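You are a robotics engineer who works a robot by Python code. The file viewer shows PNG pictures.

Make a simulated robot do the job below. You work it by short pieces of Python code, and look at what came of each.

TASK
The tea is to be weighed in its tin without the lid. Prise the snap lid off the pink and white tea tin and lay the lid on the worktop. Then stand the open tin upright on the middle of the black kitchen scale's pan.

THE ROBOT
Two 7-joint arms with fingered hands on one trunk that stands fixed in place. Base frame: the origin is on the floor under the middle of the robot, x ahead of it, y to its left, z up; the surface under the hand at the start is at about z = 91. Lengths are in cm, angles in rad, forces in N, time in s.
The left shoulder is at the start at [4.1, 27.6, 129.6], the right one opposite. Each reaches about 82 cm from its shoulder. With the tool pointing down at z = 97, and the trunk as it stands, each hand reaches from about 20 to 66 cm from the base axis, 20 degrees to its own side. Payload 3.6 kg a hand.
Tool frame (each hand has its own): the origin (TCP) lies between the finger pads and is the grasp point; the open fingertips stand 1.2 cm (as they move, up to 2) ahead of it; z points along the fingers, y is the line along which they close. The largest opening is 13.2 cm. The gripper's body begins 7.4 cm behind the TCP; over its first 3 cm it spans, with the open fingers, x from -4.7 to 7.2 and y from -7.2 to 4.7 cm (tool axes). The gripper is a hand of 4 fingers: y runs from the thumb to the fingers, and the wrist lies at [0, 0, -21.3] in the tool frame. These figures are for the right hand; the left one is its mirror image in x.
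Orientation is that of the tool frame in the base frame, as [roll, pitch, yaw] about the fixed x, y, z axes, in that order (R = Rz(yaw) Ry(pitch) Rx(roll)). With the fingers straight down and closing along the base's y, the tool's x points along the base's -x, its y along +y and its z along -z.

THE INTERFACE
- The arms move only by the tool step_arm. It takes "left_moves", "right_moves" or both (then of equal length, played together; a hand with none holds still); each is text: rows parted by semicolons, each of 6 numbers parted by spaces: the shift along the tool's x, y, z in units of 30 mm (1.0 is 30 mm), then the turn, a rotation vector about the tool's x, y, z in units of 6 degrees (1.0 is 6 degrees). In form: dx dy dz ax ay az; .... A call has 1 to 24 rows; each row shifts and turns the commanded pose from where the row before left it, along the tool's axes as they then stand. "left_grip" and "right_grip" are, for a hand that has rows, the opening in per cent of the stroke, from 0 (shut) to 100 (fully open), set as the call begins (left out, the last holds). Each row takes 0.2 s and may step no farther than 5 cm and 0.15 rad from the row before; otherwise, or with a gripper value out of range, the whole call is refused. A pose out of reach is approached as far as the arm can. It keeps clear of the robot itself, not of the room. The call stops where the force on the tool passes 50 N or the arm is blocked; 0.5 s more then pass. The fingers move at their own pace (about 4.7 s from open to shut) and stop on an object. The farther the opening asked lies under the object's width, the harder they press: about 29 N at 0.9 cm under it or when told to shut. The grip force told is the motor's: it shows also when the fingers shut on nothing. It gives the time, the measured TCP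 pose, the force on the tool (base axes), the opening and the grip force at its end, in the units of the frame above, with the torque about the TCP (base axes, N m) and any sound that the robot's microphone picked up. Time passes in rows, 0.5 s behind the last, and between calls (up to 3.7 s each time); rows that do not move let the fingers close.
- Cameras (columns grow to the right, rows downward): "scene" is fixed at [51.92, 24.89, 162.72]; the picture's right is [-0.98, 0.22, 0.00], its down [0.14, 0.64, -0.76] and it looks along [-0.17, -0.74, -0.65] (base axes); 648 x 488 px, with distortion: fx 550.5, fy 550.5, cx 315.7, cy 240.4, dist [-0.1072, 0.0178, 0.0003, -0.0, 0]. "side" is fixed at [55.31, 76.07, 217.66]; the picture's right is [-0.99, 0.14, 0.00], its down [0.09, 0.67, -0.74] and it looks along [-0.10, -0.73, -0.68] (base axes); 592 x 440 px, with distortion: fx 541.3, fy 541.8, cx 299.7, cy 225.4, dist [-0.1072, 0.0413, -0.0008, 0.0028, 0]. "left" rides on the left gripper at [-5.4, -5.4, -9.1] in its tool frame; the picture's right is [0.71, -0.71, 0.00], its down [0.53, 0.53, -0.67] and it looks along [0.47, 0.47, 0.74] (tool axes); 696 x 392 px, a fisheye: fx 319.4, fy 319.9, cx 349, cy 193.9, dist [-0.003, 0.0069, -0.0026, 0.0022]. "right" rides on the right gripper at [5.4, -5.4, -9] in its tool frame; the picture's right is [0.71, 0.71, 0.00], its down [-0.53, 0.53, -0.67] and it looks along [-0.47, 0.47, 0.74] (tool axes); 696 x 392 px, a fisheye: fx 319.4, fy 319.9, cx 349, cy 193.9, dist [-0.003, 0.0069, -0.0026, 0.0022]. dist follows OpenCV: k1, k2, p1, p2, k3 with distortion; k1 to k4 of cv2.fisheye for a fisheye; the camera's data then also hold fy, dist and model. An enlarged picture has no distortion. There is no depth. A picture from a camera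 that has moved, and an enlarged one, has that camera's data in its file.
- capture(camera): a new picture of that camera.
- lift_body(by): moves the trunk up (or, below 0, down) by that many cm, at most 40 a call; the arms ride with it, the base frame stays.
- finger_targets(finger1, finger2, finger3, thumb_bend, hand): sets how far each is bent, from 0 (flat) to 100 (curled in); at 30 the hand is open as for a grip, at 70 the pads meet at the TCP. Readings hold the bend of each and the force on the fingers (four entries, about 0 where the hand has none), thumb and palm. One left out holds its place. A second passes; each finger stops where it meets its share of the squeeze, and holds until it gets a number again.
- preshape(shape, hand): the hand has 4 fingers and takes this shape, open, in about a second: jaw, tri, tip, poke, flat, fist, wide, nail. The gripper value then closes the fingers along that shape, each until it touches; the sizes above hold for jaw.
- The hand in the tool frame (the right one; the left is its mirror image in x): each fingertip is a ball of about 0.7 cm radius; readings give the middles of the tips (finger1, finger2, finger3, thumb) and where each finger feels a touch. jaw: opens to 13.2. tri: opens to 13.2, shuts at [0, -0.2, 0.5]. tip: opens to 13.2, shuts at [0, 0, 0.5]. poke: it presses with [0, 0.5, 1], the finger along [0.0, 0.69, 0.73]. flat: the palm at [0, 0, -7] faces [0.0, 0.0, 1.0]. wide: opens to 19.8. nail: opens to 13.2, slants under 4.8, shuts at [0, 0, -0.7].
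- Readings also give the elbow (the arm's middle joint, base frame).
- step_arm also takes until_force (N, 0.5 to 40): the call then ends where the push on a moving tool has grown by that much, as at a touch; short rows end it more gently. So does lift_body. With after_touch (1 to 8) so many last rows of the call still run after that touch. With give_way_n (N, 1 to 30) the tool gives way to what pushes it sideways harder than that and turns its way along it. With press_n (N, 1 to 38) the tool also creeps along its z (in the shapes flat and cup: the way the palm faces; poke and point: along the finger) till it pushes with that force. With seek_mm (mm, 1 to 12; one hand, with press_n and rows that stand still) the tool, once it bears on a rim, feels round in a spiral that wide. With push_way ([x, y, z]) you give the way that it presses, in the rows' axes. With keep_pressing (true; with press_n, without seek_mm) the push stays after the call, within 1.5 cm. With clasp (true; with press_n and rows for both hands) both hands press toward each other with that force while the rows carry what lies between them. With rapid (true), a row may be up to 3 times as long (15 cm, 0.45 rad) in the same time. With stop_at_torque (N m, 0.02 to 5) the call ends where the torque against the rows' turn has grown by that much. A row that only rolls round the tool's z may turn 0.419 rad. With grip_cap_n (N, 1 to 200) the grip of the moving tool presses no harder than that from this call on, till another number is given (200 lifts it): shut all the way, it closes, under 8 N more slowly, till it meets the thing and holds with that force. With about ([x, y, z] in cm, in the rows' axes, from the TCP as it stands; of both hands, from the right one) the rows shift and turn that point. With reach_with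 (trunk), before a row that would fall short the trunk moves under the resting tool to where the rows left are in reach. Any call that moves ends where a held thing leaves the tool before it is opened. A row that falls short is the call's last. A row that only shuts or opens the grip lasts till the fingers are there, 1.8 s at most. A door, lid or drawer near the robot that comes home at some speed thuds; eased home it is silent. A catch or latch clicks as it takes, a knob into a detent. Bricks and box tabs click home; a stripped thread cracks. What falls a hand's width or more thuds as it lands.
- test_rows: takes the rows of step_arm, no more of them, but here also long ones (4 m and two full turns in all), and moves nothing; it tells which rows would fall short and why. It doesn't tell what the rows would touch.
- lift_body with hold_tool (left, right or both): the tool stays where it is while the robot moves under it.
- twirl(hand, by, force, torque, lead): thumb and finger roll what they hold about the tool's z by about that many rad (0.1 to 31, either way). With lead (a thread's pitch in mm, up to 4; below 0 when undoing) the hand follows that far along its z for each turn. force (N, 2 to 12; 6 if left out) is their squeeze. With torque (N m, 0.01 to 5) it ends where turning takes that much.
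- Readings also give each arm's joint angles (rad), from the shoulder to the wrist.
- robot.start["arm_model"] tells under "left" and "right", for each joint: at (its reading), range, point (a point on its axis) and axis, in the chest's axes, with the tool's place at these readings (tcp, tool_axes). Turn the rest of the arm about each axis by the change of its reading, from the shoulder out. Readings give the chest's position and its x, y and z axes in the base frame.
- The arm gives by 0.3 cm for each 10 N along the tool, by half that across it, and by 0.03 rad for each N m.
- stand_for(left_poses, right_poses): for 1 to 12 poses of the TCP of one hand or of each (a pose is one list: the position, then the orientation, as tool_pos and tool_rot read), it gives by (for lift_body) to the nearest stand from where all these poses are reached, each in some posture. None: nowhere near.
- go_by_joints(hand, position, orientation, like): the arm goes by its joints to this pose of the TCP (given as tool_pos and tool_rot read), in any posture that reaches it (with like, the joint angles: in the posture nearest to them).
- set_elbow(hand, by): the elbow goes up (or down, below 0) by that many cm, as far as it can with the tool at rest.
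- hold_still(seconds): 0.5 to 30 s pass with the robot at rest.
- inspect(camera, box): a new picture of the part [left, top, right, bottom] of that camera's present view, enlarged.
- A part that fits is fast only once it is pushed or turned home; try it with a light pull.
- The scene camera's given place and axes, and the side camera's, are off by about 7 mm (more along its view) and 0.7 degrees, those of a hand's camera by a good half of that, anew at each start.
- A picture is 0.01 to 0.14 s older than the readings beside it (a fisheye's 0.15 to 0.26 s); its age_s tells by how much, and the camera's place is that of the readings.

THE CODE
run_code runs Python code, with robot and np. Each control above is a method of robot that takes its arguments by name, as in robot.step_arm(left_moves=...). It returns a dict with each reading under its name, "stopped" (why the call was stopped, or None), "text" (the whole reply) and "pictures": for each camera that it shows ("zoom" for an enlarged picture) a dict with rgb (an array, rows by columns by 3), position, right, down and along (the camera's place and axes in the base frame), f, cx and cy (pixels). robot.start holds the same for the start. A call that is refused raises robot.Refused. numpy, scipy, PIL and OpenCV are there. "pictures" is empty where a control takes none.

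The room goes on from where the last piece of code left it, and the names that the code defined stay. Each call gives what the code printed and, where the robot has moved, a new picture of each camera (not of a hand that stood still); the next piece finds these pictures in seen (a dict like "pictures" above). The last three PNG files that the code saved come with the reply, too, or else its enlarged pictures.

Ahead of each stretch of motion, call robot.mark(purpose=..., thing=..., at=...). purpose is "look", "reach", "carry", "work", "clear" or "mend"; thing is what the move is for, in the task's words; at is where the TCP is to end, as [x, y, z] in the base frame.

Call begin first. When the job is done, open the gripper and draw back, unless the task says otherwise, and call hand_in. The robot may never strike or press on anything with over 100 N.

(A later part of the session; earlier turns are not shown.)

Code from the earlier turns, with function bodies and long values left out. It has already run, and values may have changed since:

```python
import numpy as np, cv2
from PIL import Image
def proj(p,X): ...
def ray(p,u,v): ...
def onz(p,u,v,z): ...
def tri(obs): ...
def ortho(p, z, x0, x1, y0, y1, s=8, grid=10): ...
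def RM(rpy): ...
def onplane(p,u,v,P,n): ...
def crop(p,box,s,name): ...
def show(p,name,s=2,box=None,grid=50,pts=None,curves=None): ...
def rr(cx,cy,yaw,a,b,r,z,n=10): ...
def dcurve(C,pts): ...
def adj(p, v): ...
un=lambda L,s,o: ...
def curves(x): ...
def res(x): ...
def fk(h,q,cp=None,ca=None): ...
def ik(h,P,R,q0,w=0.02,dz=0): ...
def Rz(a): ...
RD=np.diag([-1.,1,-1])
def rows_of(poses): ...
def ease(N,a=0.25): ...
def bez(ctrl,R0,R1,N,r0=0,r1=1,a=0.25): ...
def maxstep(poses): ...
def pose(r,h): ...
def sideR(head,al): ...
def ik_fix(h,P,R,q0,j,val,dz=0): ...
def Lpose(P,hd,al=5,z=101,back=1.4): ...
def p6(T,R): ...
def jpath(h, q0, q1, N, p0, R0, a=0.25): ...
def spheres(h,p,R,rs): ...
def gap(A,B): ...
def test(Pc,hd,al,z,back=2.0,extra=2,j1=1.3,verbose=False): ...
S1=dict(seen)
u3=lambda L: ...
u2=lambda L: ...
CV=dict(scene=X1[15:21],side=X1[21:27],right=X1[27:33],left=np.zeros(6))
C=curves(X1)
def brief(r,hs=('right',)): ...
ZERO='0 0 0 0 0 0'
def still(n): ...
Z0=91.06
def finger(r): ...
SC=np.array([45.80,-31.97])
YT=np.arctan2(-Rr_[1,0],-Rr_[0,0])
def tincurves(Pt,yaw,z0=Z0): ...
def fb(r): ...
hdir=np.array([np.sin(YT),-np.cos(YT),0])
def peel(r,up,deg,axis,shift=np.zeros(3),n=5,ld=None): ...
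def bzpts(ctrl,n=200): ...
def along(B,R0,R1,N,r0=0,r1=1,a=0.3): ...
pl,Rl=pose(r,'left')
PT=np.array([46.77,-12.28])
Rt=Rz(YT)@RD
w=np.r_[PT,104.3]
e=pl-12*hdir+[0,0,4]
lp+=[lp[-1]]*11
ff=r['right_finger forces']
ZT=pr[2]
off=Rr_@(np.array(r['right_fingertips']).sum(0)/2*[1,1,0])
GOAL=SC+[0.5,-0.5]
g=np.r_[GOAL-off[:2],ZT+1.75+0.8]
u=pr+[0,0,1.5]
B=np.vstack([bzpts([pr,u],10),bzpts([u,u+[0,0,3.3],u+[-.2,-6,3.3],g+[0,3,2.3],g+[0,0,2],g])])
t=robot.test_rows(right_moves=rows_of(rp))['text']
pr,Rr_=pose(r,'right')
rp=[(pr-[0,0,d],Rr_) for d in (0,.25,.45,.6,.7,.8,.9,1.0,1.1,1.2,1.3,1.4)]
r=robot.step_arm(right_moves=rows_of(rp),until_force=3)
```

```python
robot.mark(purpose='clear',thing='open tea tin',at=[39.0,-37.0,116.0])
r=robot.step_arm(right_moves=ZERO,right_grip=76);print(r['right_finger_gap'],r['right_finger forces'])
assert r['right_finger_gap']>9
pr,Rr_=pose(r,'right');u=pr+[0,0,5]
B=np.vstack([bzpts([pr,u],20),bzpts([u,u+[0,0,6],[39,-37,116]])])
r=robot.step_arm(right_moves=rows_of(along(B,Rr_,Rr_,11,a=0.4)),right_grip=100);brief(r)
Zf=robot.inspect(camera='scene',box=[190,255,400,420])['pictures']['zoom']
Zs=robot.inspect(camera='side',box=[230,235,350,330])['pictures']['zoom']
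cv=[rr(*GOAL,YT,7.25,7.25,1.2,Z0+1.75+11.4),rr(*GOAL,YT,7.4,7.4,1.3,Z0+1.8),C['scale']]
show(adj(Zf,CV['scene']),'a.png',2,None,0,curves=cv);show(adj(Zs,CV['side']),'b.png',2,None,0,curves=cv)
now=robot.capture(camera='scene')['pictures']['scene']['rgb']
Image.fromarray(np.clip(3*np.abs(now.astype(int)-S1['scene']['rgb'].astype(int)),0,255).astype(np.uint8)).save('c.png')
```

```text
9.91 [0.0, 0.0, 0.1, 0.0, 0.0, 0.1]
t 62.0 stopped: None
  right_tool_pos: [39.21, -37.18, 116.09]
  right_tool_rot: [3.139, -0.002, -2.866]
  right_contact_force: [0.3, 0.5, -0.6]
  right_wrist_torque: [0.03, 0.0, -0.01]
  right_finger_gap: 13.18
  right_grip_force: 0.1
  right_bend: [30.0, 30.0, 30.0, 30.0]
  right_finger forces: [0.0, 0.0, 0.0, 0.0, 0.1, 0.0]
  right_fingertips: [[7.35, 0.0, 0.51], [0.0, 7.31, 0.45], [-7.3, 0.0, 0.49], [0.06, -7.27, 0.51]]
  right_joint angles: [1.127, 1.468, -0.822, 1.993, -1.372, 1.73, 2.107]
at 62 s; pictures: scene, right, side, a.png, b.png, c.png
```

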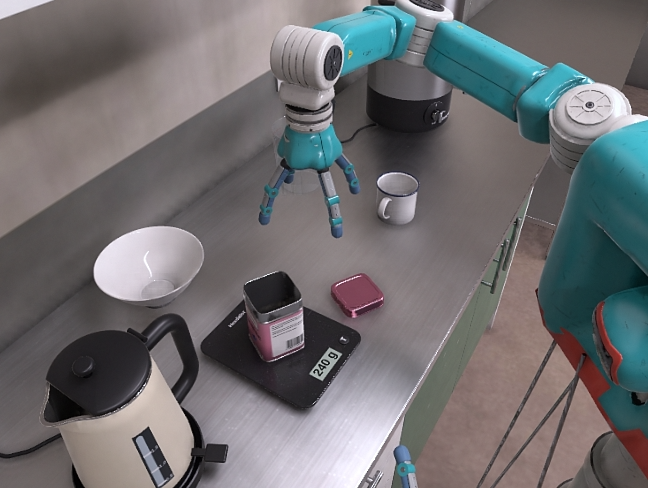

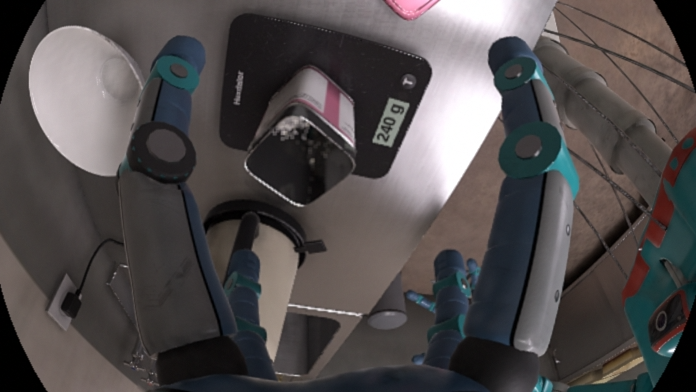

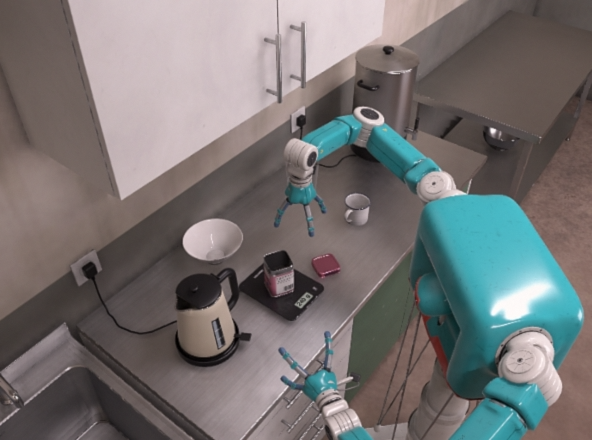

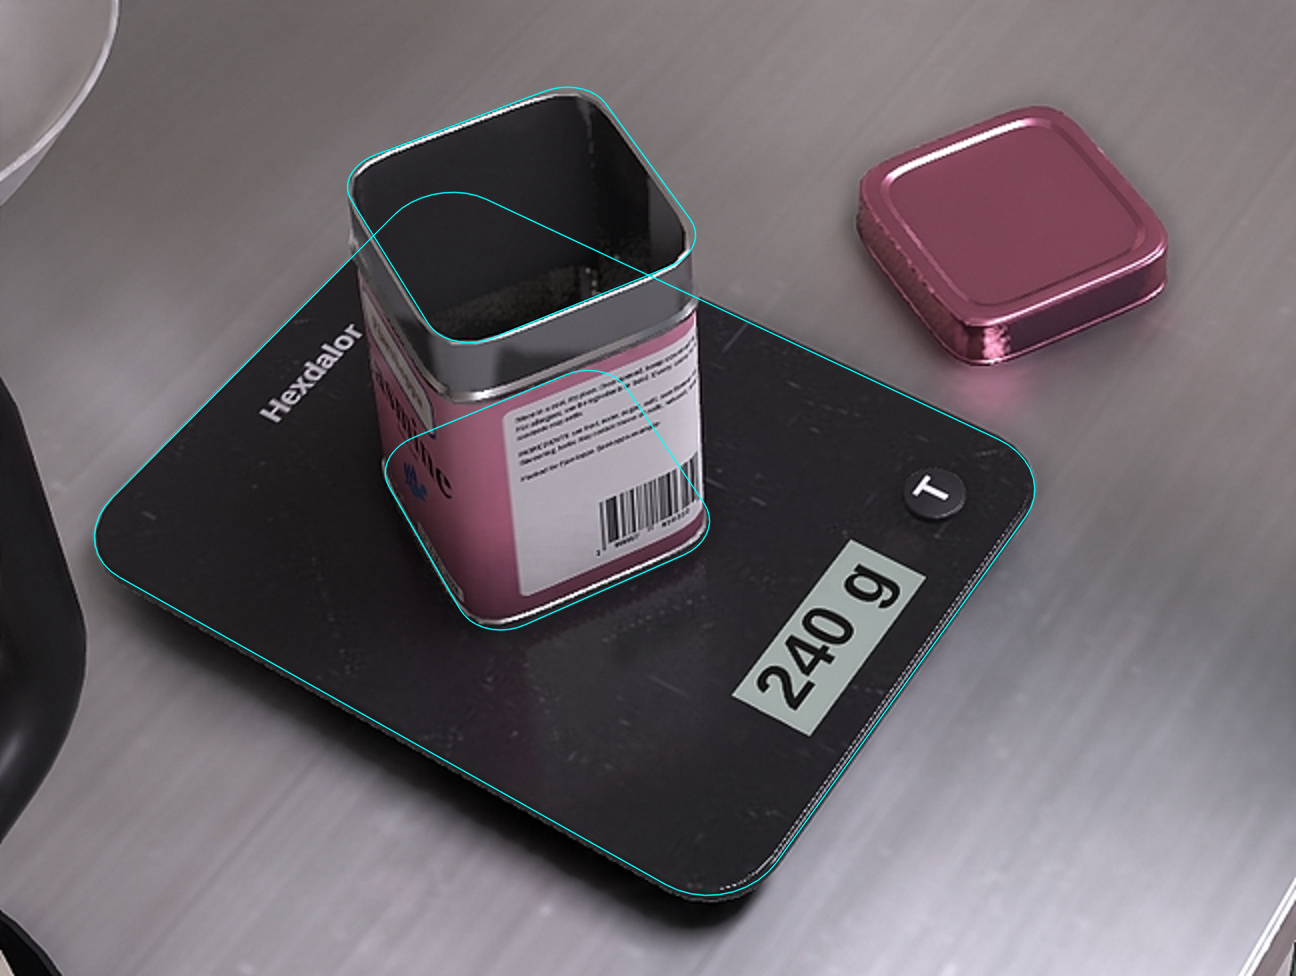

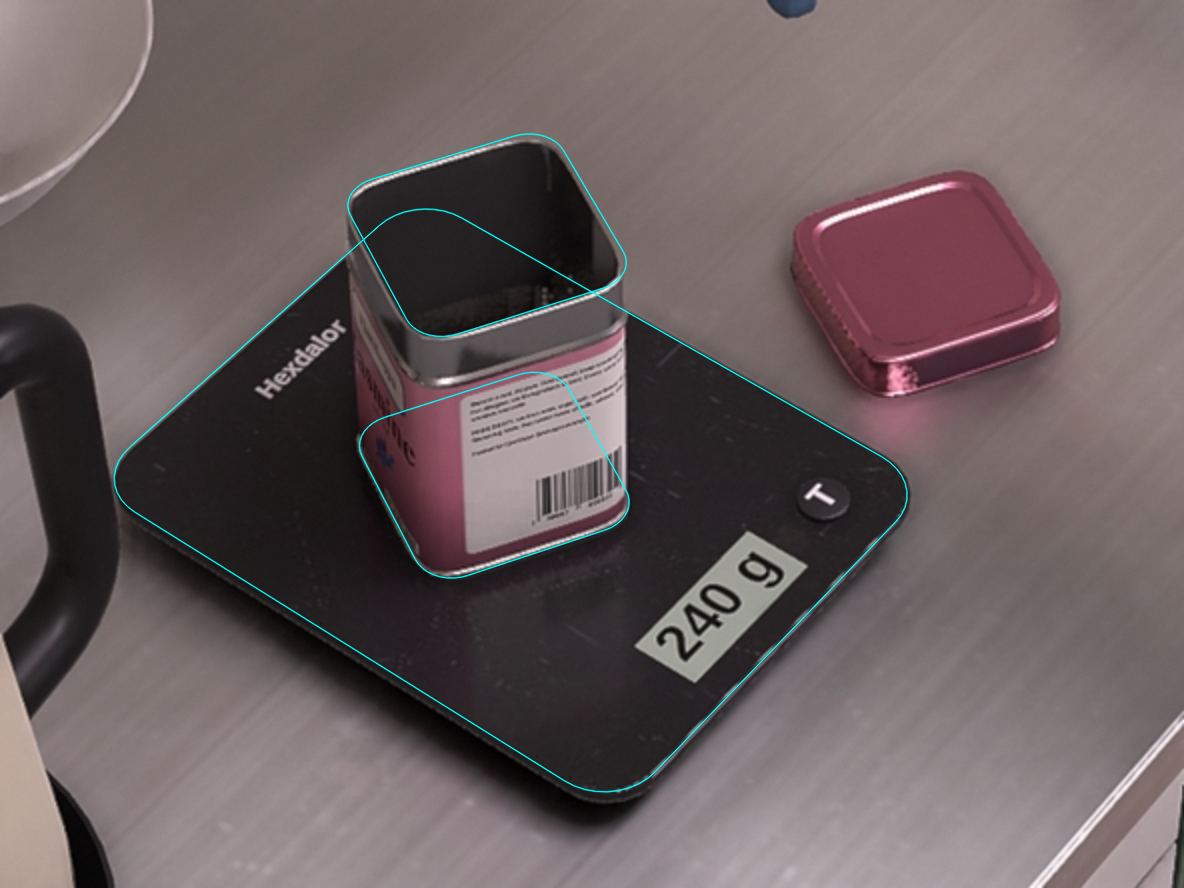

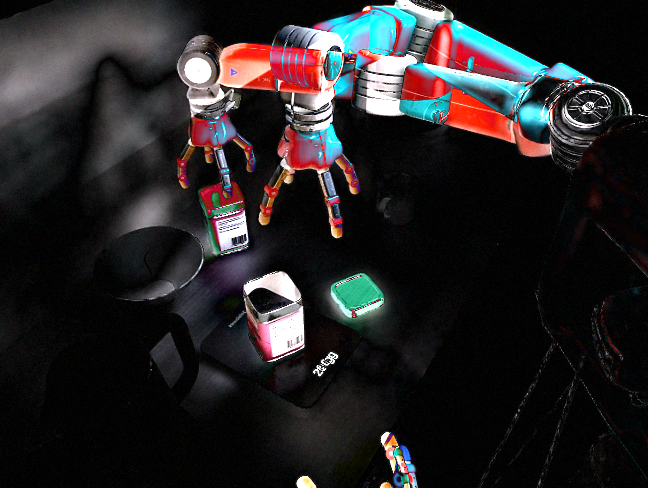

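Request:
hand_in()

```text
Handed in.
```

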